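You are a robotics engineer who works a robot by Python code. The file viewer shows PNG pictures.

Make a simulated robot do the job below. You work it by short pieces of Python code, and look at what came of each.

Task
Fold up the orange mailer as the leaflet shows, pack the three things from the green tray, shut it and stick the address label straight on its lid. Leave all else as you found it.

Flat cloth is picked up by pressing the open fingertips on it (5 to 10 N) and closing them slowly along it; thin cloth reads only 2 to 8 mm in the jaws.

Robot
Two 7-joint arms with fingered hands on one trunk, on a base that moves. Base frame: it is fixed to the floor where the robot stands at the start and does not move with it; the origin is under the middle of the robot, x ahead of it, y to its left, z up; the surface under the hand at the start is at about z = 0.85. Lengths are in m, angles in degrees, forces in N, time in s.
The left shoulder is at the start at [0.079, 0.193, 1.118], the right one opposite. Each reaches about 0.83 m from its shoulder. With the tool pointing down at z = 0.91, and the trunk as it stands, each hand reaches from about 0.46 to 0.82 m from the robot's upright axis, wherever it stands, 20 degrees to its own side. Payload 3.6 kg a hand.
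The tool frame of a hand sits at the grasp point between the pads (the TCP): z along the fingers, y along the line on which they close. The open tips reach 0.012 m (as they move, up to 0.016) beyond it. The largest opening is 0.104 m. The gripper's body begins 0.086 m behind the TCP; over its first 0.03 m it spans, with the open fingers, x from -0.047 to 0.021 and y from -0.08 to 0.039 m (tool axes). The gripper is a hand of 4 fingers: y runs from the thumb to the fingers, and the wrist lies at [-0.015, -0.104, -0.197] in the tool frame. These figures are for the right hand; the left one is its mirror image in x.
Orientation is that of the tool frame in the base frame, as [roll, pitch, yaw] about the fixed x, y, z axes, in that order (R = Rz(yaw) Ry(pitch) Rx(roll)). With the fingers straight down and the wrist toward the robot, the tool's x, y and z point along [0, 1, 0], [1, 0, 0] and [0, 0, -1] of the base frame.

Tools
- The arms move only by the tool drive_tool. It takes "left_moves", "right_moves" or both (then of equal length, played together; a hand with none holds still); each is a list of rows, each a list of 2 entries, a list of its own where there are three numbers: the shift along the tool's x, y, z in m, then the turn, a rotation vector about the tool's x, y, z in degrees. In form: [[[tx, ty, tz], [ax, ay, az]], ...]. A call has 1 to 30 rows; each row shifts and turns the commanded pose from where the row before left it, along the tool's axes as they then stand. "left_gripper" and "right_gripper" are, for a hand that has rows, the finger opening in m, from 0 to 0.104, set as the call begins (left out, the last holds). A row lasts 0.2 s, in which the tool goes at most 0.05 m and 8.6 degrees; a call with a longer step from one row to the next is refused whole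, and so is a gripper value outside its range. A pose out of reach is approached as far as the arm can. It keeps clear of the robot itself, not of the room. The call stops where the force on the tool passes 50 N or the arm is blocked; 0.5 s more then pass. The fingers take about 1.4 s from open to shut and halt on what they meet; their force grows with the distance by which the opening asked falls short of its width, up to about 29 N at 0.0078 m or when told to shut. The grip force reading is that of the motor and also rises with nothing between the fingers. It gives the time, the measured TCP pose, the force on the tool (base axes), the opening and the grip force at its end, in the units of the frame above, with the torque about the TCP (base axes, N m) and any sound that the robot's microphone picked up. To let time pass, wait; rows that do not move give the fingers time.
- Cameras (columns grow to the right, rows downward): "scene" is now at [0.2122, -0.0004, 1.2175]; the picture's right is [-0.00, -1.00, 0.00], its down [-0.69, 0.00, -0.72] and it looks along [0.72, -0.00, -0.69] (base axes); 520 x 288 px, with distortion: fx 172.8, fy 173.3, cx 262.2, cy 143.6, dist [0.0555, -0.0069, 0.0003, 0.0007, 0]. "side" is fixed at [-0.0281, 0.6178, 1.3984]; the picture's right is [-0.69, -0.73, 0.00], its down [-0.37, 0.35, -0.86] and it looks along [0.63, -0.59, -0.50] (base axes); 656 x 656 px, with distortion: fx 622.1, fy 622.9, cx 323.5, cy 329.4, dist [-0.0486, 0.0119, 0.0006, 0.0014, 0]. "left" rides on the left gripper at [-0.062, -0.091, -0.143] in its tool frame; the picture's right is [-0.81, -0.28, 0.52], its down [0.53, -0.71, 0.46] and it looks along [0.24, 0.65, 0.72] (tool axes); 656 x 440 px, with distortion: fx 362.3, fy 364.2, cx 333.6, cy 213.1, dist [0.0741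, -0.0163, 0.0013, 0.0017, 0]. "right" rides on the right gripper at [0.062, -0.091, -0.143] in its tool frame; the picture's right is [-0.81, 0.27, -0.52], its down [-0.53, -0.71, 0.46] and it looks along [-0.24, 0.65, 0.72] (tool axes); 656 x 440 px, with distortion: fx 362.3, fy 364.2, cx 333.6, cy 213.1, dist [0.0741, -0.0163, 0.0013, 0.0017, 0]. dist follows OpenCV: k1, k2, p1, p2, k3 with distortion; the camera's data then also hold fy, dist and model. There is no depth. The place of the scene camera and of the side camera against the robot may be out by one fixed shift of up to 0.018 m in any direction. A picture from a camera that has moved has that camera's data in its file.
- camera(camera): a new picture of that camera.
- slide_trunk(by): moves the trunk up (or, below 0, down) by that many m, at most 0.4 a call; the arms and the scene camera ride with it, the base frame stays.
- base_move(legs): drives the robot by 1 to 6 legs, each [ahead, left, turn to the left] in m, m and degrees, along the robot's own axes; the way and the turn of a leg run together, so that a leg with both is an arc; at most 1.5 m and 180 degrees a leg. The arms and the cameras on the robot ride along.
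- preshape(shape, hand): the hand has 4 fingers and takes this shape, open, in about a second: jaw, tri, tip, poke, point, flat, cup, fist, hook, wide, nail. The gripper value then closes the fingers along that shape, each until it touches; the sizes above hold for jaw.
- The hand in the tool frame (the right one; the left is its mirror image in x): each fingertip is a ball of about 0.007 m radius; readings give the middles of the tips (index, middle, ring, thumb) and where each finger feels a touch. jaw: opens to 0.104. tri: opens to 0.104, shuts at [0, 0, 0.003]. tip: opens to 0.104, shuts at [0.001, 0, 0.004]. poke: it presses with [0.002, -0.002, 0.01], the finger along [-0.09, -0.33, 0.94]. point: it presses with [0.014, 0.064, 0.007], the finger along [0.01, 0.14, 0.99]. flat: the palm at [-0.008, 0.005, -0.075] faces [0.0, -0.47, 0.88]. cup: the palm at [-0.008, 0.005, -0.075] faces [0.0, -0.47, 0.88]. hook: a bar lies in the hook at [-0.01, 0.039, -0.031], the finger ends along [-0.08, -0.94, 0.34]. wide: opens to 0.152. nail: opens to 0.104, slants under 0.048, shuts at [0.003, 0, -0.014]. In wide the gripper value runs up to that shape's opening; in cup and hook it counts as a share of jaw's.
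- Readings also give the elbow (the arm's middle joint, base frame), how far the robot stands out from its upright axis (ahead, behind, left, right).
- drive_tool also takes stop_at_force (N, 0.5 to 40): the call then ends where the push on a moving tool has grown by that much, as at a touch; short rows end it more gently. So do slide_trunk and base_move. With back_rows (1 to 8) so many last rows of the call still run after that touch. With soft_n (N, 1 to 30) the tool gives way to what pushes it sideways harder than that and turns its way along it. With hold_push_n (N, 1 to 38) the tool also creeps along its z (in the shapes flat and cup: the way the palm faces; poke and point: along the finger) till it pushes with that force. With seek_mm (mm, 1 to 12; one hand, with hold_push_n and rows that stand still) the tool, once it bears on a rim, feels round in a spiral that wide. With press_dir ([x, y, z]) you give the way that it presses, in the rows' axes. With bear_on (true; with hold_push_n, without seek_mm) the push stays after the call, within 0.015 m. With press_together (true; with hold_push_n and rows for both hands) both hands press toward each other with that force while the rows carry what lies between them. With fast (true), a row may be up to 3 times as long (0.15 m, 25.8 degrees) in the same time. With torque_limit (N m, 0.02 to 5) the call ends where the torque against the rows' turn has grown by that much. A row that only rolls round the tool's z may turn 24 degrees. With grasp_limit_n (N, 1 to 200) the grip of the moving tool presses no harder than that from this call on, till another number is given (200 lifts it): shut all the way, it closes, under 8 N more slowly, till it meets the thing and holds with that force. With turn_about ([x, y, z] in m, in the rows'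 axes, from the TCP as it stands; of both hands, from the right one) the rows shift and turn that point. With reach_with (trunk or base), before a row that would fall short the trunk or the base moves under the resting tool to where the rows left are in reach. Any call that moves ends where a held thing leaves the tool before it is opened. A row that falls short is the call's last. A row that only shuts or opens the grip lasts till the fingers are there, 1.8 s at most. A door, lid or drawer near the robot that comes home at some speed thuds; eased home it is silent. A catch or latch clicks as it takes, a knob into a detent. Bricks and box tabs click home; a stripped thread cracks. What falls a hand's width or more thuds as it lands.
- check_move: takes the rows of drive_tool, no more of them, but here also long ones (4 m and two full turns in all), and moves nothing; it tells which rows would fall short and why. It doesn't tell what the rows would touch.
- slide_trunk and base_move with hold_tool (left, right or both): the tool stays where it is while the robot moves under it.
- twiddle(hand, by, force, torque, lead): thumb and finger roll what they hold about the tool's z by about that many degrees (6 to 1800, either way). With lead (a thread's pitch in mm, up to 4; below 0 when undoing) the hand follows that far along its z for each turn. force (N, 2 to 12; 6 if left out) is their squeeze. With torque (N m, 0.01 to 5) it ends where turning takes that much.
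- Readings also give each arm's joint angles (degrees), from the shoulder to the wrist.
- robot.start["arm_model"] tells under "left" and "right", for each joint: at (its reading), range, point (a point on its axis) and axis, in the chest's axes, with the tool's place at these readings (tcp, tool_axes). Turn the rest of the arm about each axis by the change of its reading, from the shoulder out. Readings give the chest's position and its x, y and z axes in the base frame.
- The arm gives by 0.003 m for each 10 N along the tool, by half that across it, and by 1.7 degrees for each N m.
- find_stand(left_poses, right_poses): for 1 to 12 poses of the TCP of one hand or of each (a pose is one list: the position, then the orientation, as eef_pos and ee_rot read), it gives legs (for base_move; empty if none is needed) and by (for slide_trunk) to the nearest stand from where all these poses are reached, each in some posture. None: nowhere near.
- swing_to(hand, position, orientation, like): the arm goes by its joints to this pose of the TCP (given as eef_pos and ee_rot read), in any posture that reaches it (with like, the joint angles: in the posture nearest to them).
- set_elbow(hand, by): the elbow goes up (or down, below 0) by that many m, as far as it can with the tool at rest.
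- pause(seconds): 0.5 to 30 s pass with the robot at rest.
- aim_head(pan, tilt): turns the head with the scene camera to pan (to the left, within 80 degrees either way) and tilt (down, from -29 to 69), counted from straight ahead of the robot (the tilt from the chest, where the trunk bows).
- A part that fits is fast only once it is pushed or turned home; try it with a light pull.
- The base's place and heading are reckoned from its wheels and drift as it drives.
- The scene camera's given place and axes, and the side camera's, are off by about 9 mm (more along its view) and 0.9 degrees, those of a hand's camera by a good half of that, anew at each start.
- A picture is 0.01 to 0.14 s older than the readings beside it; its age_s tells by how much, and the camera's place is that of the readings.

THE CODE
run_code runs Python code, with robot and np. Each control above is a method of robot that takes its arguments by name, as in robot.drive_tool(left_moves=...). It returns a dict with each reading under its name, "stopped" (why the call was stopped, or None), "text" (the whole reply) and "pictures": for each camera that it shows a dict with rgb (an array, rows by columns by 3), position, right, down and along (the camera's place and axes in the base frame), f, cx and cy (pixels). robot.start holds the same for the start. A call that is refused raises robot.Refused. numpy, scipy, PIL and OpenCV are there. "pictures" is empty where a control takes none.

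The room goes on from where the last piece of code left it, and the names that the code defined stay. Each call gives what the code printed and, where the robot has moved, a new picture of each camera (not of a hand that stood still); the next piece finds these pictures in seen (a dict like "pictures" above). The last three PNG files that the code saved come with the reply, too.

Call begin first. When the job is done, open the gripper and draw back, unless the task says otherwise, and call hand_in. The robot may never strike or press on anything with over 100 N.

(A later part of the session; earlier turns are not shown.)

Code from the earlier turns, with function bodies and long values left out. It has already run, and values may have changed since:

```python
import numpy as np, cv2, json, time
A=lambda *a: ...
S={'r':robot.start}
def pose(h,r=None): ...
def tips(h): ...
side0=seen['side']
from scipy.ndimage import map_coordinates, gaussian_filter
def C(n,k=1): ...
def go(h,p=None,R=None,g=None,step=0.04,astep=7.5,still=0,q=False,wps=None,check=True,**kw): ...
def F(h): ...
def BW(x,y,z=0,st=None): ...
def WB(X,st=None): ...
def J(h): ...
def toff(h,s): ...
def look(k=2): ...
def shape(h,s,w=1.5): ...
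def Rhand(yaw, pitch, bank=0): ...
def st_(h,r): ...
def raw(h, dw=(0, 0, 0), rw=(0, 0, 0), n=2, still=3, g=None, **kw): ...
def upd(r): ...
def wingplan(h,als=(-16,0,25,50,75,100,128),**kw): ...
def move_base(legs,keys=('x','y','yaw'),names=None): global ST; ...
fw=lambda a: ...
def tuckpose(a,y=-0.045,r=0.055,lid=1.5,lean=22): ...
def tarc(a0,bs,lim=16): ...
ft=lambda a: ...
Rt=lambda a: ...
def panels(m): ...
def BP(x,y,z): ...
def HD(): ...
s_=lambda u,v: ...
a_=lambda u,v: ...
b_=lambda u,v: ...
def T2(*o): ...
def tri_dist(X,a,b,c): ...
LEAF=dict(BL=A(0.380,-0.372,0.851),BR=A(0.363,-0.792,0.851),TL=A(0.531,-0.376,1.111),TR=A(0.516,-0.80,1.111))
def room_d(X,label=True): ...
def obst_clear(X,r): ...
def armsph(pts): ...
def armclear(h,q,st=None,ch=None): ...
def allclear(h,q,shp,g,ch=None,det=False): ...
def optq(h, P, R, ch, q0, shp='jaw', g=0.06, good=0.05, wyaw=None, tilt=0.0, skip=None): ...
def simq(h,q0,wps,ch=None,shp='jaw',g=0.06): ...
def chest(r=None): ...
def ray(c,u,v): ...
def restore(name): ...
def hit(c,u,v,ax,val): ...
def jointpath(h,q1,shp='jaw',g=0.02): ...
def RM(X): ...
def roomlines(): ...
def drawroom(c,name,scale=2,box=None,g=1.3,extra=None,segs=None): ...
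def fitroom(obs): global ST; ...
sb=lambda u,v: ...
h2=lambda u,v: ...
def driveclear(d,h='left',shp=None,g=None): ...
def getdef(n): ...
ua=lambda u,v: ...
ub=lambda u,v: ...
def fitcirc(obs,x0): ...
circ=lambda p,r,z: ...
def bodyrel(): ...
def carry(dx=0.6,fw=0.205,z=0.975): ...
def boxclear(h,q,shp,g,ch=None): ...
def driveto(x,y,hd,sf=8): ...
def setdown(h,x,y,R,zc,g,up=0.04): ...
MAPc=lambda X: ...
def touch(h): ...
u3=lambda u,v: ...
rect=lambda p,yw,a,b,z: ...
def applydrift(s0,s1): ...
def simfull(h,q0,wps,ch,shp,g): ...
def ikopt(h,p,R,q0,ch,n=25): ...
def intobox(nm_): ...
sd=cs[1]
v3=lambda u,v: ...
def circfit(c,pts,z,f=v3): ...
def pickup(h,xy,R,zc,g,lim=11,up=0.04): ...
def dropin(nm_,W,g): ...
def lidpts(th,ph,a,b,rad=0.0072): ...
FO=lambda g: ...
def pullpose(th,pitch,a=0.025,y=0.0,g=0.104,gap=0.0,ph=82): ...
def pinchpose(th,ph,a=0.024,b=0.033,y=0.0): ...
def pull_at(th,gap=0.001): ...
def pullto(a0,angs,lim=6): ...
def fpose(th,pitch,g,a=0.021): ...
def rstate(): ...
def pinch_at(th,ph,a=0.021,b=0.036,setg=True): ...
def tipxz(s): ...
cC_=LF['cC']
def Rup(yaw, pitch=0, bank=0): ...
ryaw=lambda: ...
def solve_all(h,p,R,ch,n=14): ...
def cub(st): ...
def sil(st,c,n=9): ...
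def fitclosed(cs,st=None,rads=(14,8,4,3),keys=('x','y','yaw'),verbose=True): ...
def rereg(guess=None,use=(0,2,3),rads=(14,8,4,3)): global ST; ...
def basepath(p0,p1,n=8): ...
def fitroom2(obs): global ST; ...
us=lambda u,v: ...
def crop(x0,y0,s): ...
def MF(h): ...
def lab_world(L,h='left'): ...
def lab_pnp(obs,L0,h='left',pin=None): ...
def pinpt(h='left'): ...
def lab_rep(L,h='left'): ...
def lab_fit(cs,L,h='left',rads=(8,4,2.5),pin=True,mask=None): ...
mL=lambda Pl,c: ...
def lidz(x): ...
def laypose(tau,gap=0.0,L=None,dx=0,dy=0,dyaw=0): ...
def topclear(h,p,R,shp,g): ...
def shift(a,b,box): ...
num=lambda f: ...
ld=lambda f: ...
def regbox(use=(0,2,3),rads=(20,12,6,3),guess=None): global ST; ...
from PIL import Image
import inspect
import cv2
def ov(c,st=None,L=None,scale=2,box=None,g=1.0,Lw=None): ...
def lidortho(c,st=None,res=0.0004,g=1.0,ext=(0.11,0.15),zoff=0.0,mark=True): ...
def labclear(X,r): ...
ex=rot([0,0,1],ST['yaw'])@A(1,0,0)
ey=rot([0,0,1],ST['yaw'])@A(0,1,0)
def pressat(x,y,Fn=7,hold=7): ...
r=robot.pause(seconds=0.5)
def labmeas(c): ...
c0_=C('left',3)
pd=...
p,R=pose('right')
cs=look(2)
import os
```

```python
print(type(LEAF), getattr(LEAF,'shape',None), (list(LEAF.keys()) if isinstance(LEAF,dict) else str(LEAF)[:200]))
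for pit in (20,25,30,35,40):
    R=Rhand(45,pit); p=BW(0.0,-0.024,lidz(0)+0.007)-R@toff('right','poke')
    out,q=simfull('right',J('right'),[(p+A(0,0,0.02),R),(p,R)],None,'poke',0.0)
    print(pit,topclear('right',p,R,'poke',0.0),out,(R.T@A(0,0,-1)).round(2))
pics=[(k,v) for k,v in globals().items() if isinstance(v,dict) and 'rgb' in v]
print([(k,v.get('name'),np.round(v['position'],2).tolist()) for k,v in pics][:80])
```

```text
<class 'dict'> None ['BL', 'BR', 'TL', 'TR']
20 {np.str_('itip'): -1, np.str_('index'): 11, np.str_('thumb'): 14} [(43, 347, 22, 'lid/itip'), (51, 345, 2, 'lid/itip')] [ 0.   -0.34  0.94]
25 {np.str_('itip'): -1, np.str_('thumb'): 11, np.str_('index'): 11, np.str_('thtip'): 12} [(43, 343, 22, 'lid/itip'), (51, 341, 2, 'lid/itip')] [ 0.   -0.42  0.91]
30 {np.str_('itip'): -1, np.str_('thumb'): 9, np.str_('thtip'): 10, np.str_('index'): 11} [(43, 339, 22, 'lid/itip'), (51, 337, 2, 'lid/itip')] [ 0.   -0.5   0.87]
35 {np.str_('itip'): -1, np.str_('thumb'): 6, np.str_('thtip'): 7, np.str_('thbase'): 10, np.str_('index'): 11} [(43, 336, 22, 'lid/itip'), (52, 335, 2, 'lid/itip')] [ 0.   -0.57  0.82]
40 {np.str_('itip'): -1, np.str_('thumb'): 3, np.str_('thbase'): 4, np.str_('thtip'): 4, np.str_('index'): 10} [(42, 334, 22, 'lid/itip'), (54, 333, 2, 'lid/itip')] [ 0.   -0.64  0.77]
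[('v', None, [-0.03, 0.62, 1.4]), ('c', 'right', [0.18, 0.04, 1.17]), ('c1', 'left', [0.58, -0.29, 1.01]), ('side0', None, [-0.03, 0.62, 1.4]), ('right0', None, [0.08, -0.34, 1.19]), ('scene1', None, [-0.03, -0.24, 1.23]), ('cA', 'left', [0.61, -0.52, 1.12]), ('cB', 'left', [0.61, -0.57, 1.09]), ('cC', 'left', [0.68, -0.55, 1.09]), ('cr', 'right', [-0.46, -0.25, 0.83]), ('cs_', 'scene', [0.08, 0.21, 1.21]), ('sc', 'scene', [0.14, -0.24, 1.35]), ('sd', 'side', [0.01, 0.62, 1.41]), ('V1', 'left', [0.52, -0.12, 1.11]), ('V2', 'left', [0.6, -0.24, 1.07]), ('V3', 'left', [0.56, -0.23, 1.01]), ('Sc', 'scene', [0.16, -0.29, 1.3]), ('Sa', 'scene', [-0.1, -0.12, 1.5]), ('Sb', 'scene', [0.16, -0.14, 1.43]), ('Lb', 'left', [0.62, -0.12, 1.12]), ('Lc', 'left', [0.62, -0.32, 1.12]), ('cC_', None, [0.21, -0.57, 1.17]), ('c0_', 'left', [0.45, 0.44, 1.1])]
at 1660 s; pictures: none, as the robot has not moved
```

```python
RP=Rhand(45,30)
p,R=pose('right'); go('right',BW(0.0,-0.024,lidz(0)+0.03)-RP@toff('right','poke'),RP,step=0.015,astep=4,q=True)
pressat(0.0,-0.024,3,6)
print(labmeas(C('left',3)))
pd=(pose('right')[1].T@A(0,0,-1)).round(4).tolist()
for i in range(3):
    raw('right',dw=tuple(0.003*ey),n=3,still=2,hold_push_n=3,press_dir=pd)
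    m=labmeas(C('left',3)); print(WB(tips('right')[0]).round(4),MF('right'),touch('right')[0] if touch('right') else None); print({k:(float(v[0]),float(v[1])) for k,v in m.items()})
    if abs(m['labL'][0]-130.05)>2: break
cs=look(2)
Image.fromarray(lidortho(cs[2],res=0.0003,g=1.0)).save('s.png')
```

```text
w 0.0 g 0.0 F [-0.1 -0.4  1.8] {}
  at [-0.0007 -0.0254  0.0815] sink 0.3 [[0.0047, 0.0006, 0.0085], None, None, None] None None
{'labL': (np.float64(130.1), np.float64(-0.16)), 'labF': (np.float64(51.01), np.float64(-0.26)), 'lidB': (np.float64(32.63), np.float64(-0.04)), 'lidL': (np.float64(39.05), np.float64(0.55))}
w 0.0 g 0.1 F [-0.1 -1.1  3.2] {}
[-0.0005 -0.023   0.0805] [-0.1 -1.1  3.2] [0.0022, -0.0014, 0.0075]
{'labL': (130.06, -0.23), 'labF': (51.12, -0.23), 'lidB': (32.71, -0.06), 'lidL': (39.0, 0.53)}
w 0.0 g 0.0 F [-0.1 -0.8  3.4] {}
[ 0.0006 -0.019   0.0789] [-0.1 -0.8  3.4] [0.0018, 0.0, 0.0085]
{'labL': (129.98, -0.19), 'labF': (51.11, -0.28), 'lidB': (32.69, -0.05), 'lidL': (38.99, 0.57)}
w 0.0 g 0.0 F [ 1.6 -0.7  2.8] {}
[-0.0024 -0.0175  0.0805] [ 1.6 -0.7  2.8] [0.0022, -0.0039, 0.0069]
{'labL': (129.94, -0.2), 'labF': (51.12, -0.24), 'lidB': (32.69, -0.05), 'lidL': (38.98, 0.55)}
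at 1669 s; pictures: scene, right, side, s.png
```

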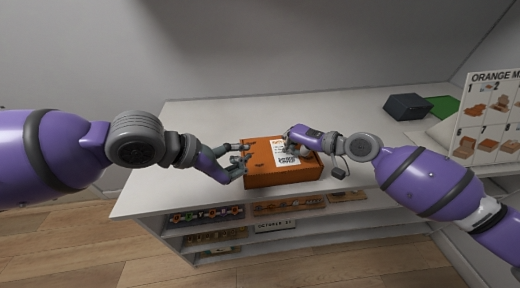

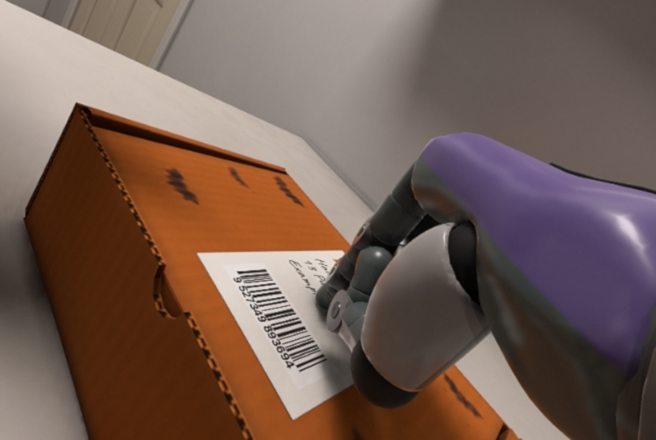

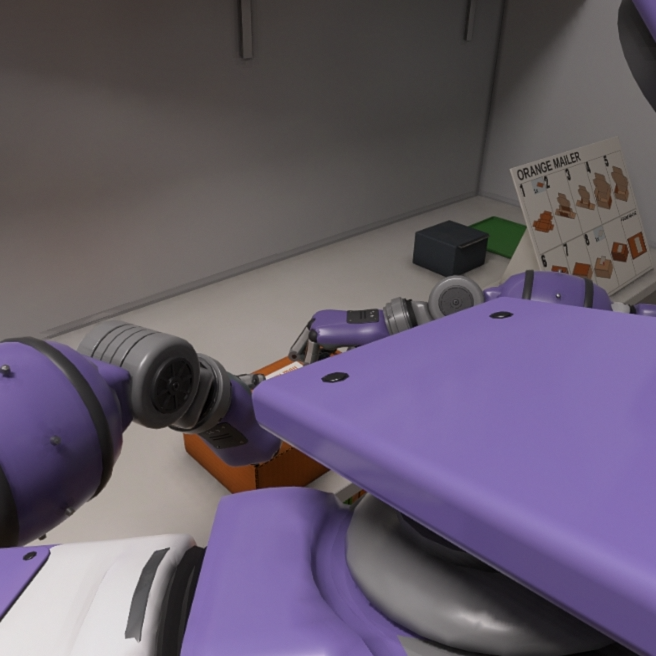

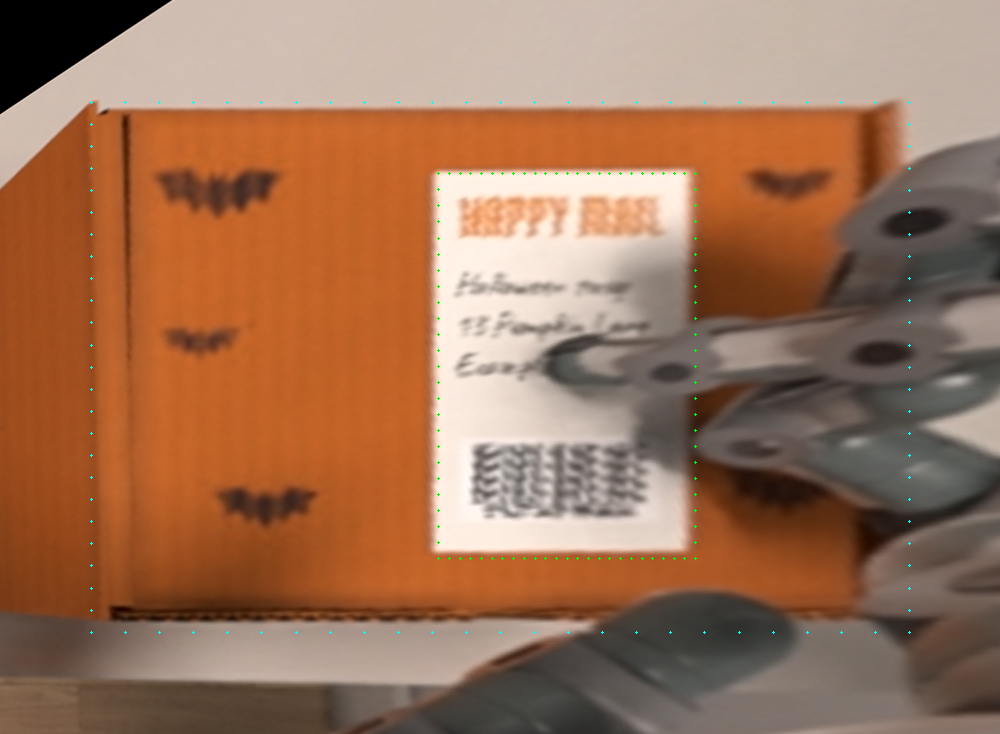

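```python
pd=(pose('right')[1].T@A(0,0,-1)).round(4).tolist()
raw('right',dw=tuple(0.012*ey),n=8,still=2,hold_push_n=3,press_dir=pd)
m=labmeas(C('left',3)); print(WB(tips('right')[0]).round(4),MF('right'),F('right')); print({k:(float(v[0]),float(v[1])) for k,v in m.items()})
RP=Rhand(45,20)
pressat(0.0,-0.02,12,12)
p,R=pose('right'); go('right',p+A(0,0,0.02),R,step=0.008,q=True)
m=labmeas(C('left',3)); print({k:(float(v[0]),float(v[1])) for k,v in m.items()})
wp=[(p+A(0,0,0.07),R),(A(0.42,0.04,1.10),Rhand(30,10))]
out,q=simfull('right',J('right'),wp,None,'poke',0.0); print(out); assert min(o[0] for o in out)>8 and min(o[1] for o in out)>60
go('right',wps=wp,step=0.025,astep=5,still=2)
cs=look(3)
Image.fromarray(lidortho(cs[3],res=0.0003,g=1.1)).save('s.png')
Image.fromarray(cv2.resize(cs[3]['rgb'],None,fx=2,fy=2,interpolation=cv2.INTER_CUBIC)).save('r.png')
```

```text
w 0.0 g 0.0 F [-0.4 -0.6  2.3] {}
[ 0.0013 -0.0033  0.0799] [-0.4 -0.6  2.3] [-0.8 -1.4  3.3]
{'labL': (129.89, -0.15), 'labF': (51.11, -0.29), 'lidB': (32.71, -0.06), 'lidL': (38.9, 0.57)}
w 0.0 g 0.1 F [-1.  -1.2 10.9] {}
  at [-0.0013 -0.0211  0.0811] sink 0.6 [[0.0047, 0.0022, 0.0107], None, None, None] None None
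{'labL': (129.99, -0.14), 'labF': (51.06, -0.27), 'lidB': (32.69, -0.04), 'lidL': (38.86, 0.61)}
[(46, 332, 28, 'lid/itip'), (32, 304, 80, 'lid/itip')]
  right [0.4219, 0.0398, 1.0988] [169.7, 0.0, 116.0] F [-0.1, -0.3, 0.1] w 0.0 g 0.1
at 1680 s; pictures: scene, right, side, s.png, r.png
```

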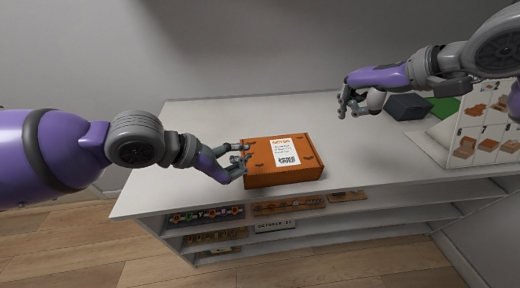

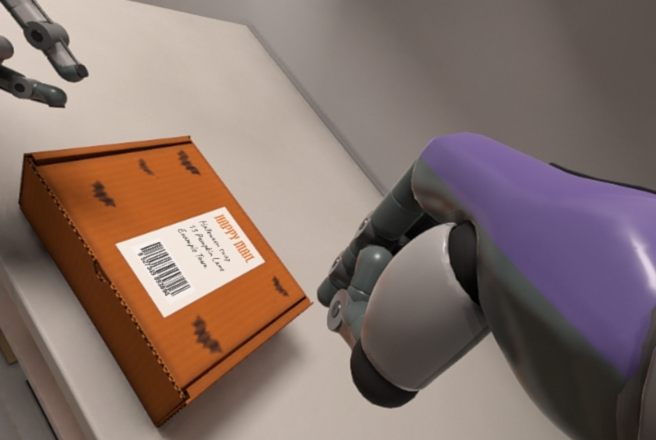

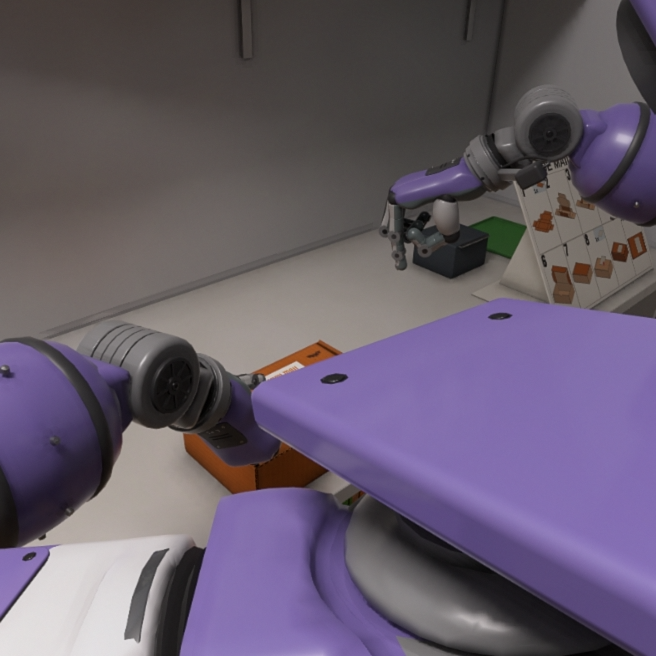

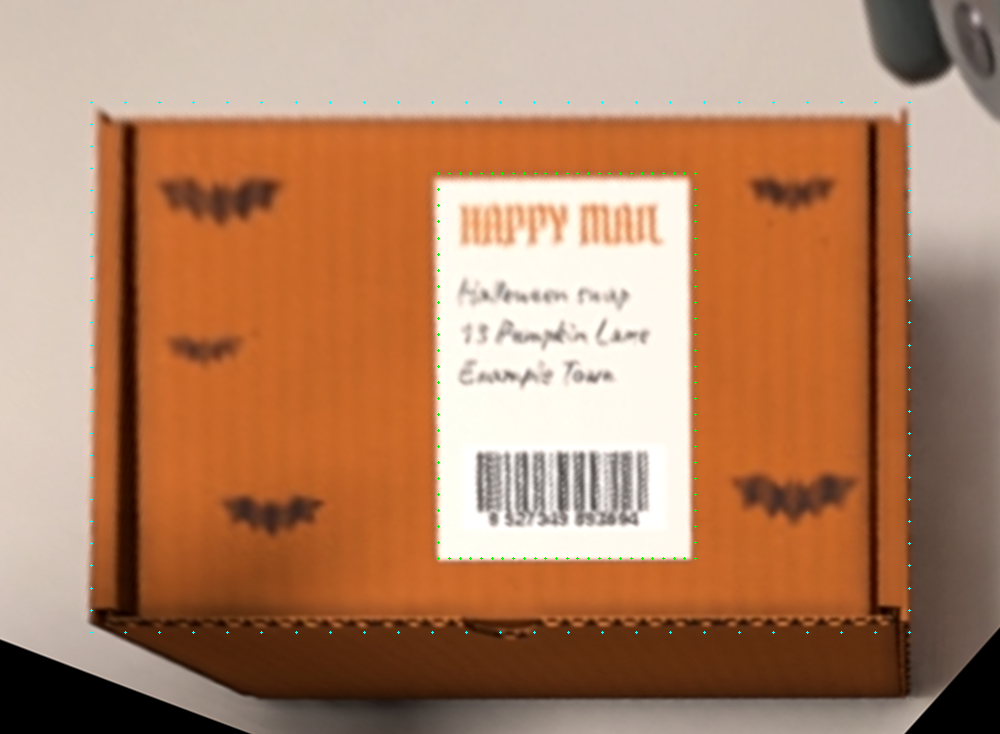

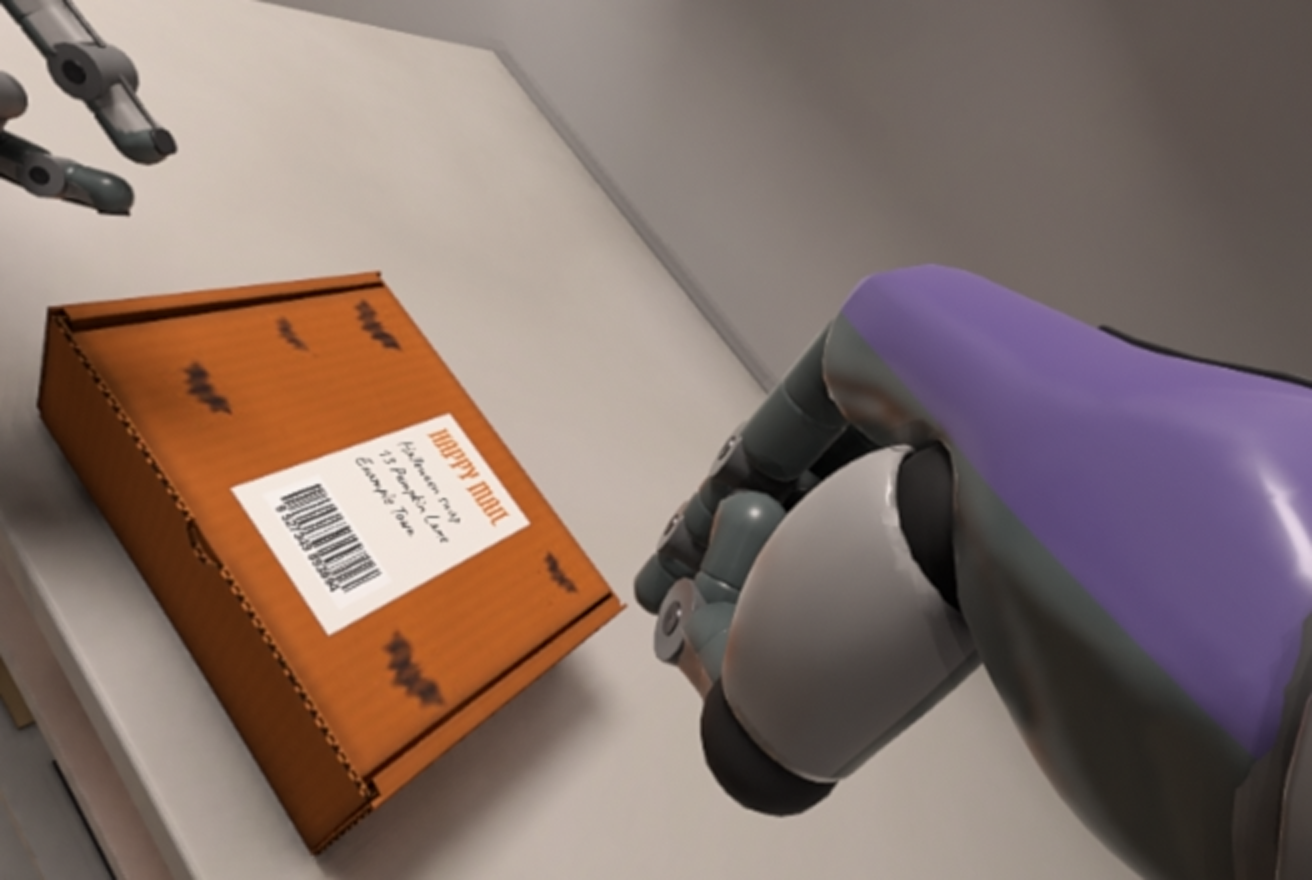

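```python
p,R=pose('left')
wp=[(A(0.44,0.36,1.10),Rup(-45,0,0))]
out,q=simfull('left',J('left'),wp,None,'tip',0.008); print(out,q.round(0)); assert min(o[0] for o in out)>8 and min(o[1] for o in out)>60 and min(o[2] for o in out)>30
go('left',wps=wp,step=0.02,astep=4,still=1)
shape('left','jaw',0.5); shape('right','jaw',0.5)
print(S['r']['left_gripper_width'],S['r']['right_gripper_width'])
Image.fromarray(cv2.resize(cC_['rgb'],None,fx=2,fy=2,interpolation=cv2.INTER_CUBIC)).save('a.png')
sd=C('side',4)
Image.fromarray(cv2.resize(sd['rgb'][130:320,400:656],None,fx=5,fy=5,interpolation=cv2.INTER_CUBIC)).save('b.png')
```

```text
[(2, 344, 82, 'shellL/index')] [  93.   74.  -83.  142.   41.  -49. -128.]
Traceback (most recent call last):
  File "code310", line 3, in <module>
    out,q=simfull('left',J('left'),wp,None,'tip',0.008); print(out,q.round(0)); assert min(o[0] for o in out)>8 and min(o[1] for o in out)>60 and min(o[2] for o in out)>30
                                                                                       ^^^^^^^^^^^^^^^^^^^^^^^^^^^^^^^^^^^^^^^^^^^^^^^^^^^^^^^^^^^^^^^^^^^^^^^^^^^^^^^^^^^^
AssertionError
at 1680 s; pictures: none, as the robot has not moved
```

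```python
wp=[(A(0.50,0.36,1.09),Rup(-45,0,0))]
out,q=simfull('left',J('left'),wp,None,'tip',0.008); print(out,q.round(0)); assert min(o[0] for o in out)>8 and min(o[1] for o in out)>60 and min(o[2] for o in out)>30
go('left',wps=wp,step=0.02,astep=4,still=1)
shape('left','jaw',0.5); shape('right','jaw',0.5)
print(S['r']['left_gripper_width'],S['r']['right_gripper_width'])
Image.fromarray(cv2.resize(cC_['rgb'],None,fx=2,fy=2,interpolation=cv2.INTER_CUBIC)).save('a.png')
sd=C('side',4)
Image.fromarray(cv2.resize(sd['rgb'][130:320,400:656],None,fx=5,fy=5,interpolation=cv2.INTER_CUBIC)).save('b.png')
```

```text
[(15, 312, 79, 'shellL/index')] [  94.   69.  -83.  129.   47.  -43. -137.]
  left [0.5007, 0.3603, 1.0892] [-89.8, -0.2, -135.2] F [0.1, -0.6, 0.4] w 0.0062 g 0.0 
0.1013 0.1029
at 1685 s; pictures: scene, right, left, side, a.png, b.png
```

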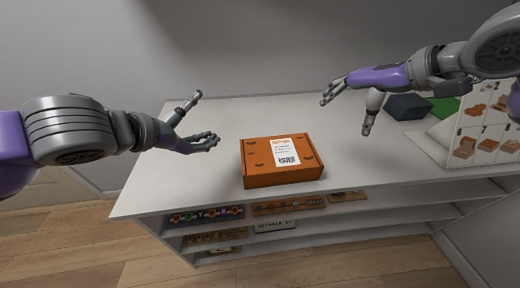

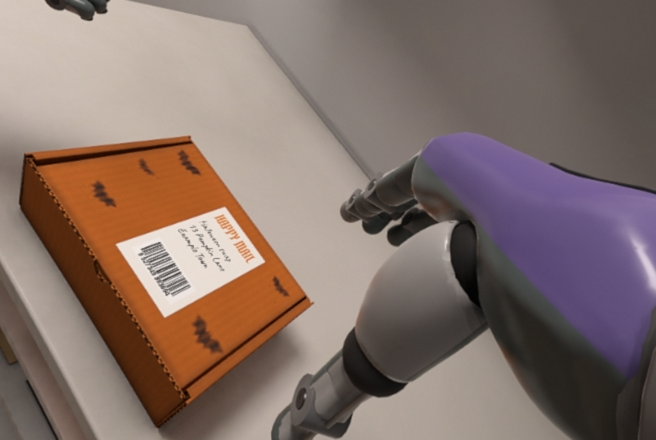

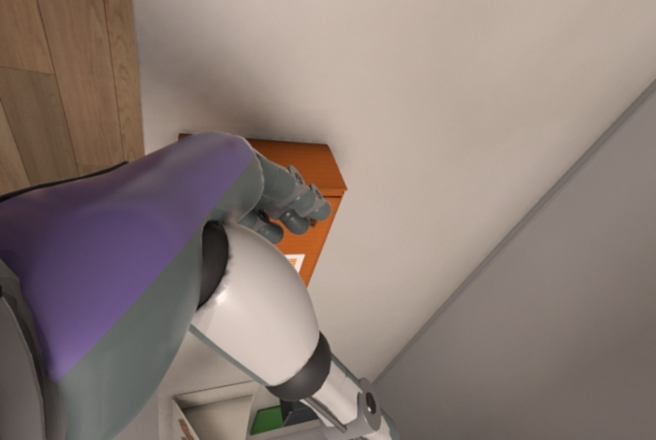

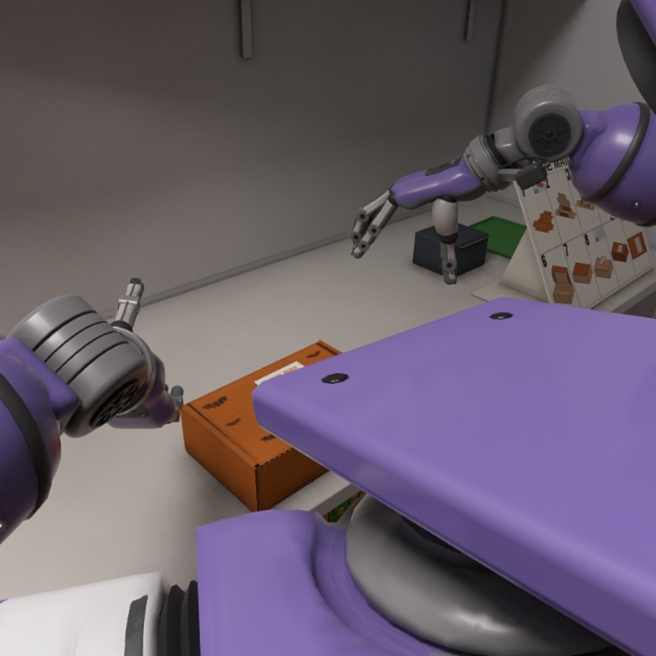

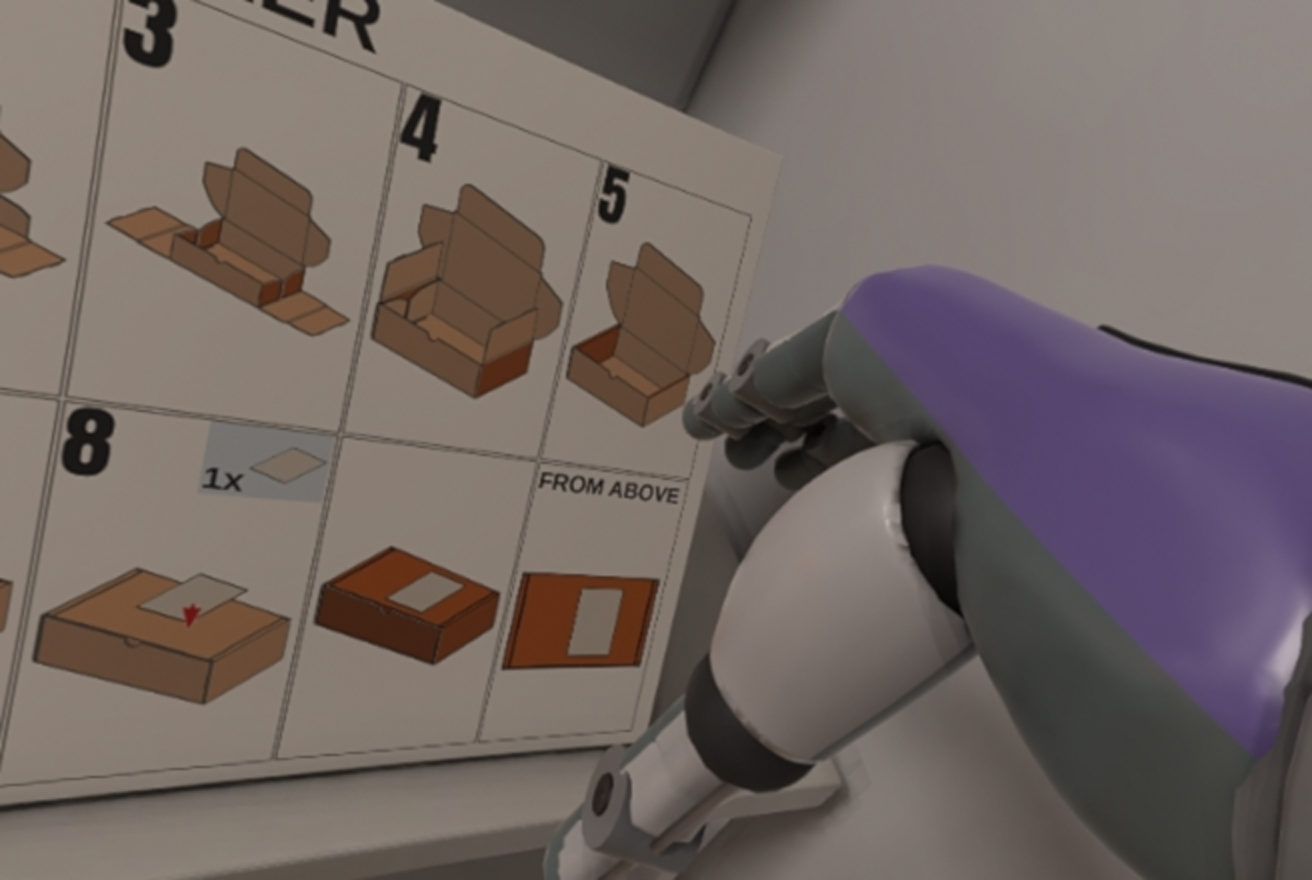

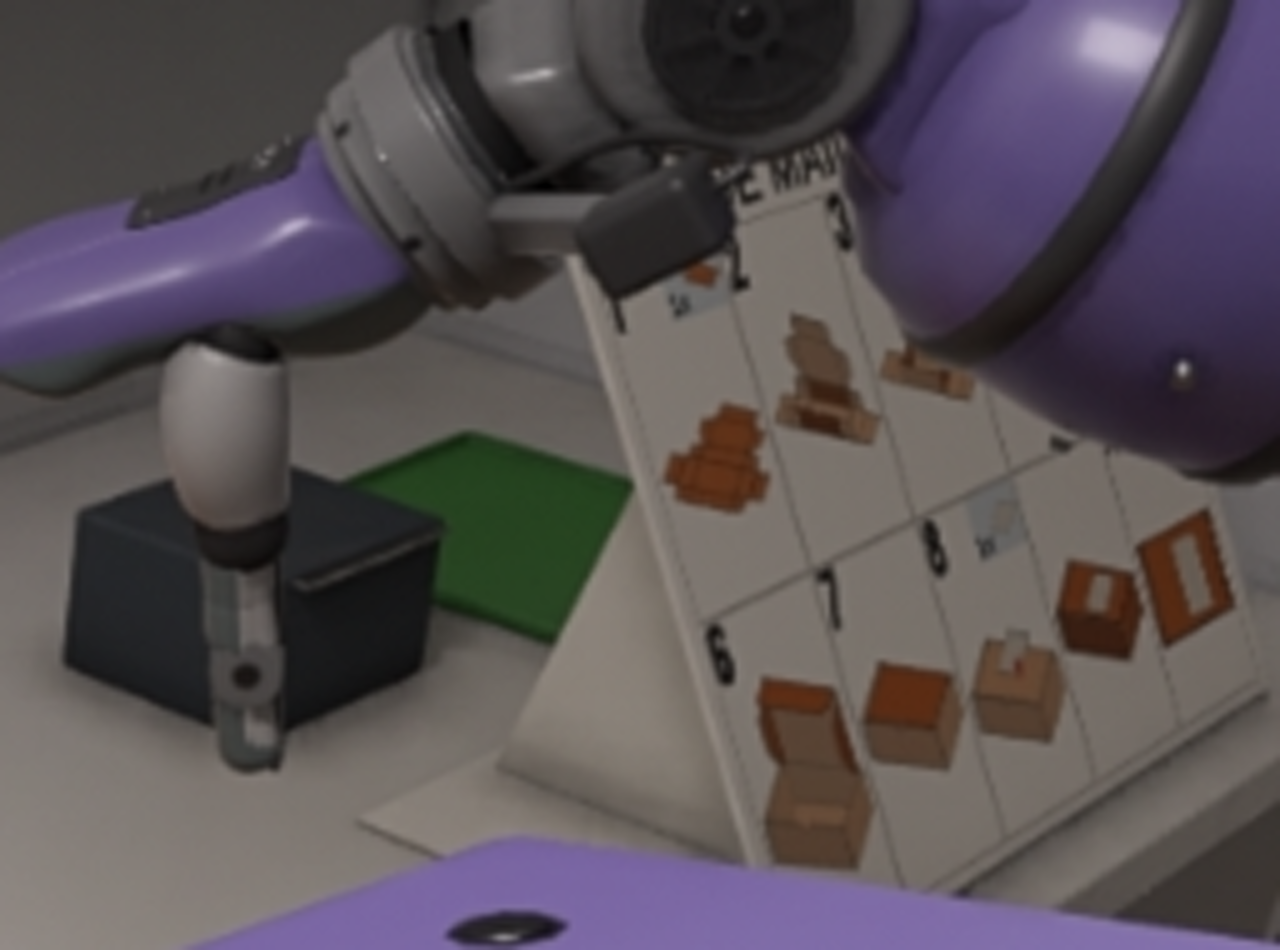

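```python
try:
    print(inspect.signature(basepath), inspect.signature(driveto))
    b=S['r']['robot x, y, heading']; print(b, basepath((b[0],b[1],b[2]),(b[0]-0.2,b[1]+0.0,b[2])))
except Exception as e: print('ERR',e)
r=robot.base_move(legs=[[-0.2,0,0]],stop_at_force=8); upd(r); print(r['stopped'],r['robot x, y, heading'])
r=robot.pause(seconds=10); upd(r)
sd=C('side',4); sc_=C('scene',4)
a=side0['rgb']; b=sd['rgb']
Image.fromarray(np.vstack([cv2.resize(x[130:330,380:656],None,fx=3,fy=3,interpolation=cv2.INTER_CUBIC) for x in (a,b)])).save('a.png')
Image.fromarray(cv2.resize(sc_['rgb'],None,fx=2.5,fy=2.5,interpolation=cv2.INTER_CUBIC)).save('b.png')
cr_=C('right',4); Image.fromarray(cv2.resize(cr_['rgb'],None,fx=2,fy=2,interpolation=cv2.INTER_CUBIC)).save('r.png')
```

```text
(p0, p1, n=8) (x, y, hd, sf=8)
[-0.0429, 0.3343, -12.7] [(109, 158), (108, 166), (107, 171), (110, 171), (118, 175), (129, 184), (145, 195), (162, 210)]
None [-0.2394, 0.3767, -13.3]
at 1699 s; pictures: scene, right, left, side, a.png, b.png, r.png
```

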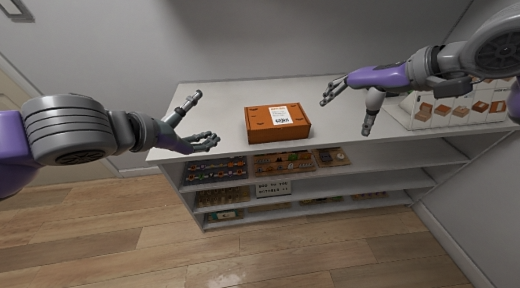

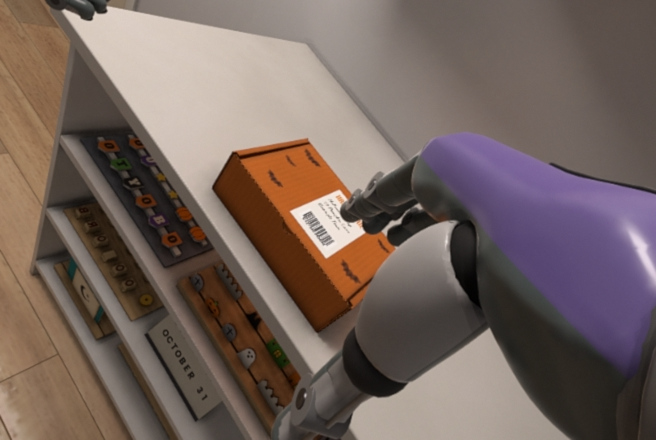

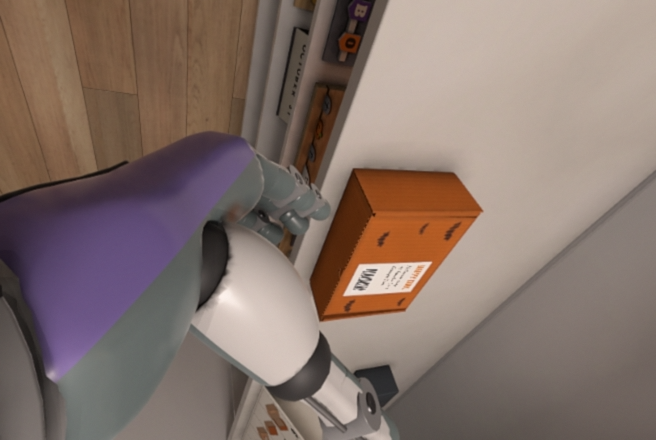

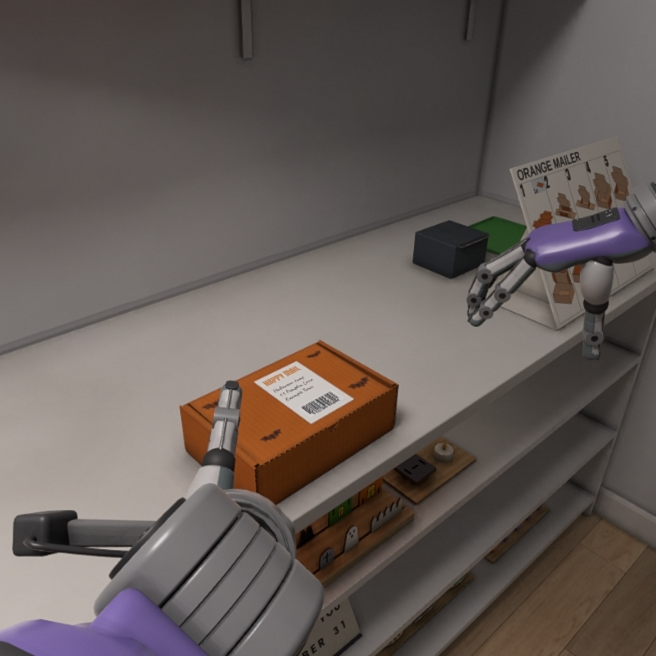

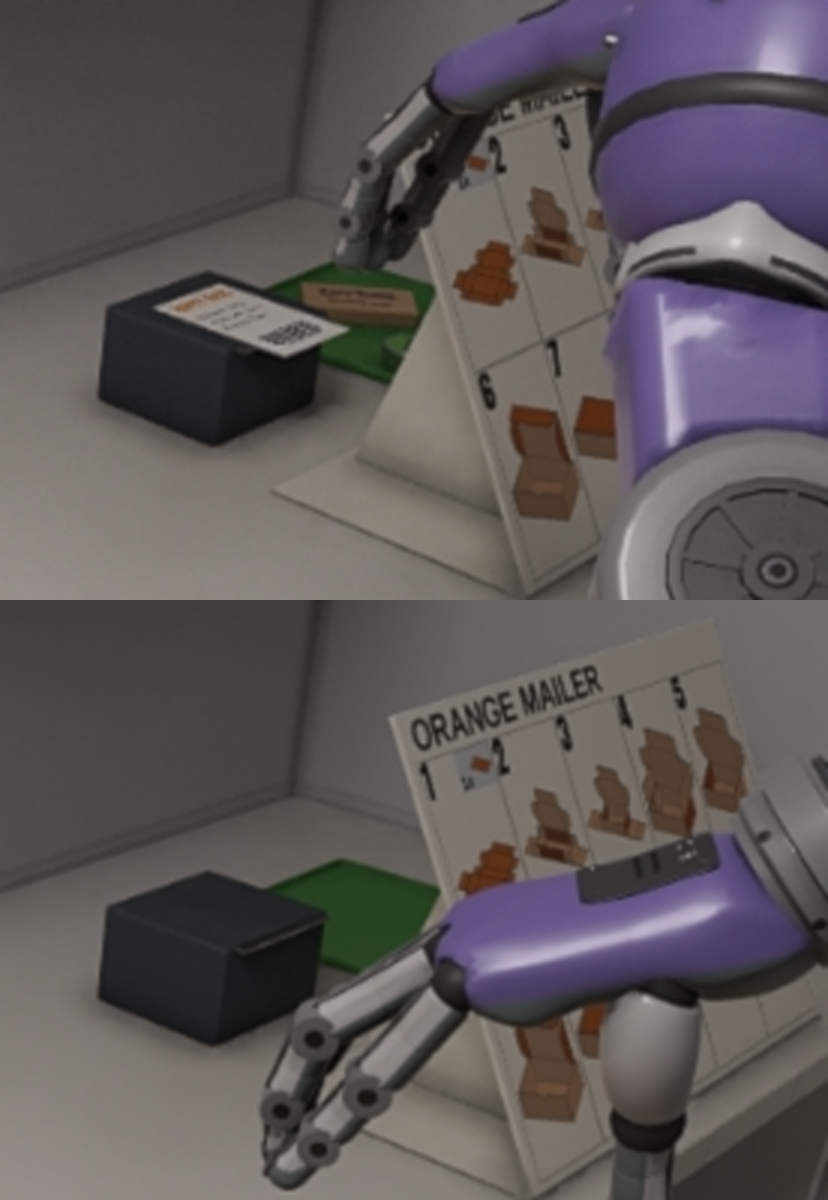

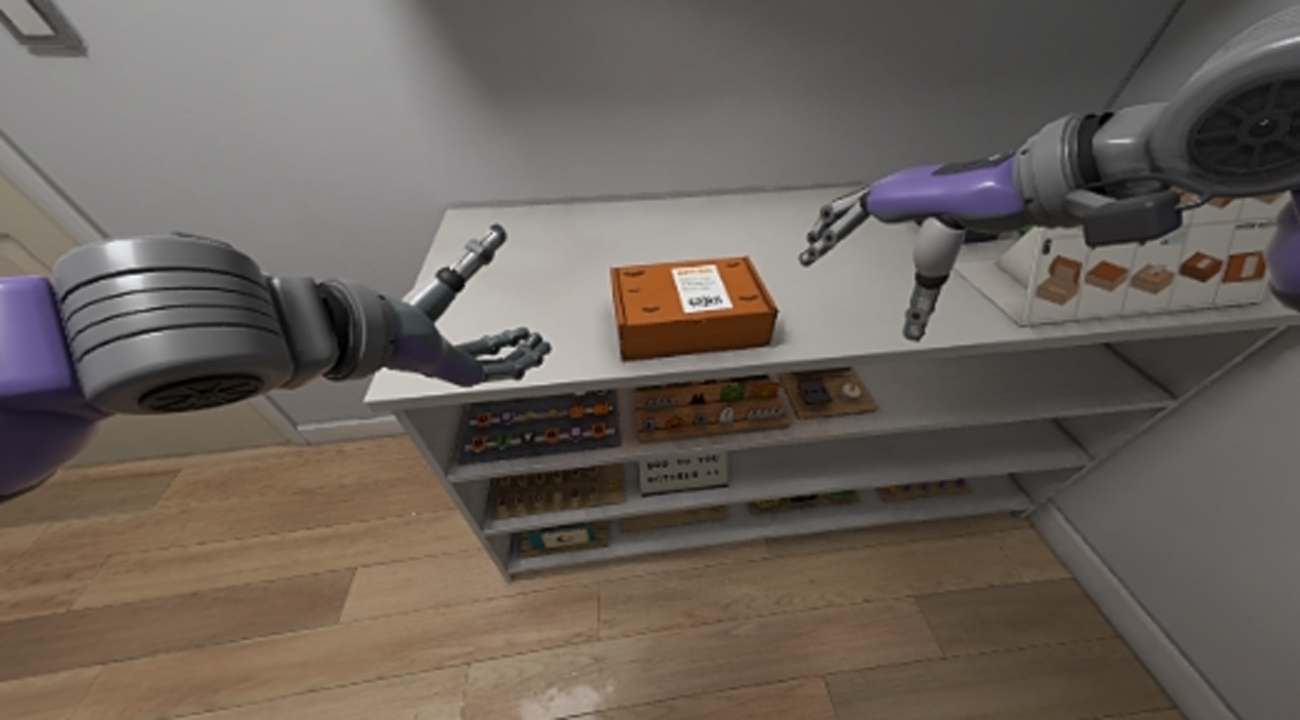

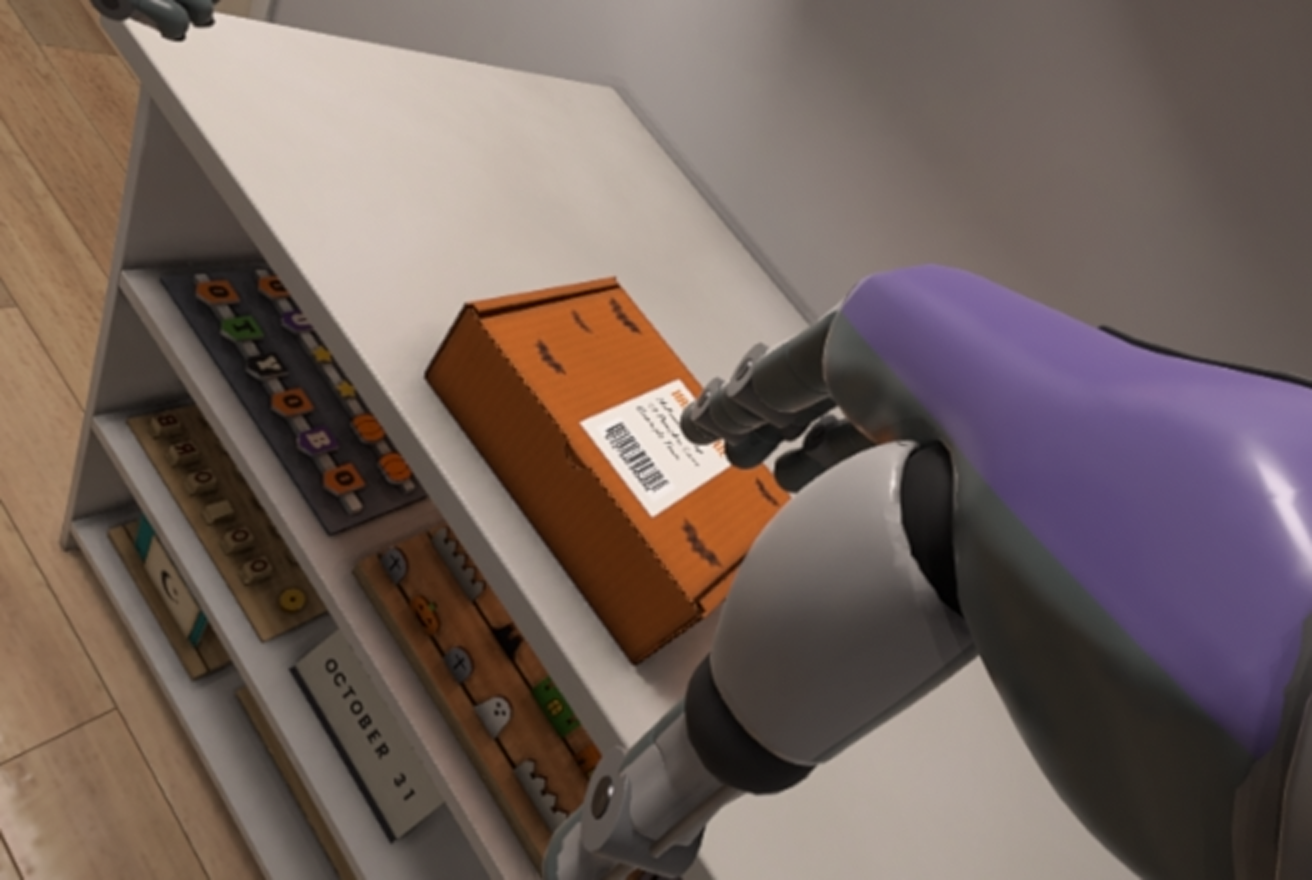

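```python
a=side0['rgb']; b=sd['rgb']
x0,y0,x1,y1=455,205,545,270; k=10
Image.fromarray(np.vstack([cv2.resize(np.clip(x[y0:y1,x0:x1]*1.8,0,255).astype(np.uint8),None,fx=k,fy=k,interpolation=cv2.INTER_CUBIC) for x in (a,b)])).save('a.png')
def grn(im): 
    f=gaussian_filter(im.astype(float),(0.5,0.5,0)); return f[...,1]-0.5*(f[...,0]+f[...,2])
res={}
for nm,im in (('start',a),('now',b)):
    G_=grn(im); pts={}
    for side_,cols in (('back',range(480,489)),('right',range(508,520))):
        o=[]
        for u in cols:
            g_=np.gradient(G_[210:232,u]); j=int(np.argmax(g_)); 
            if 0<j<len(g_)-1: o.append(hit(sd,u,210+j+0.5*(g_[j-1]-g_[j+1])/(g_[j-1]-2*g_[j]+g_[j+1]),2,0.86))
        pts[side_]=np.mean(o,0).round(4)
    res[nm]=pts; print(nm,pts)
def shift(box):
    x0,y0,x1,y1=box; T=cv2.resize(a[y0:y1,x0:x1],None,fx=8,fy=8,interpolation=cv2.INTER_CUBIC); I=cv2.resize(b[y0-6:y1+6,x0-6:x1+6],None,fx=8,fy=8,interpolation=cv2.INTER_CUBIC)
    m=cv2.matchTemplate(I,T,cv2.TM_CCOEFF_NORMED); j=np.unravel_index(m.argmax(),m.shape); return (j[1]/8-6,j[0]/8-6,round(float(m.max()),2))
print('leaflet px',shift((552,188,578,208)),'dispenser px',shift((408,250,470,282)))
```

```text
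start {'back': array([ 0.7377, -0.7742,  0.86  ]), 'right': array([ 0.675 , -0.8137,  0.86  ])}
now {'back': array([ 0.7366, -0.7723,  0.86  ]), 'right': array([ 0.6745, -0.8126,  0.86  ])}
leaflet px (np.float64(1.0), np.float64(0.375), 0.99) dispenser px (np.float64(0.0), np.float64(0.0), 1.0)
at 1699 s; pictures: a.png
```

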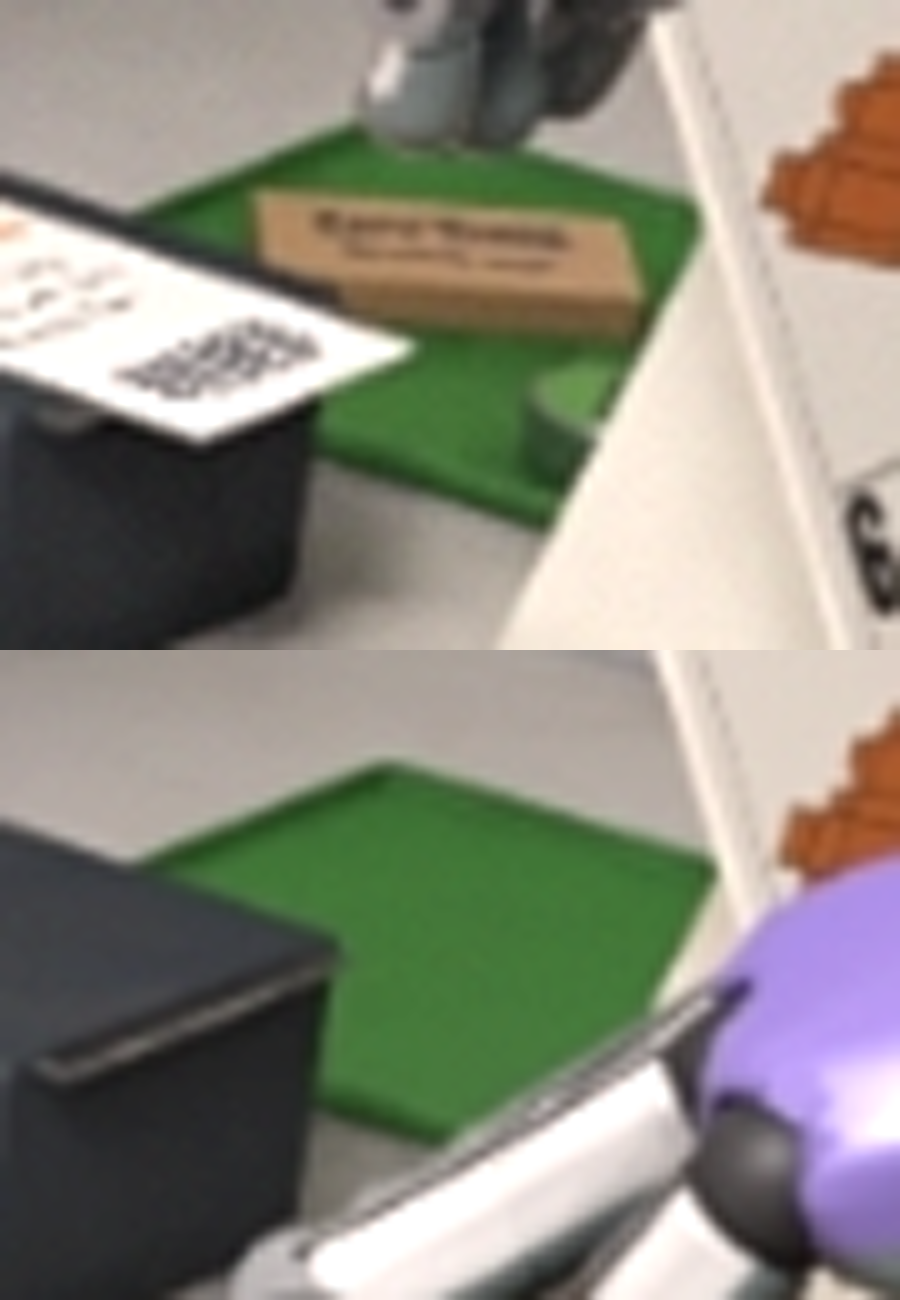

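Request:
hand_in()

```text
Handed in.
```

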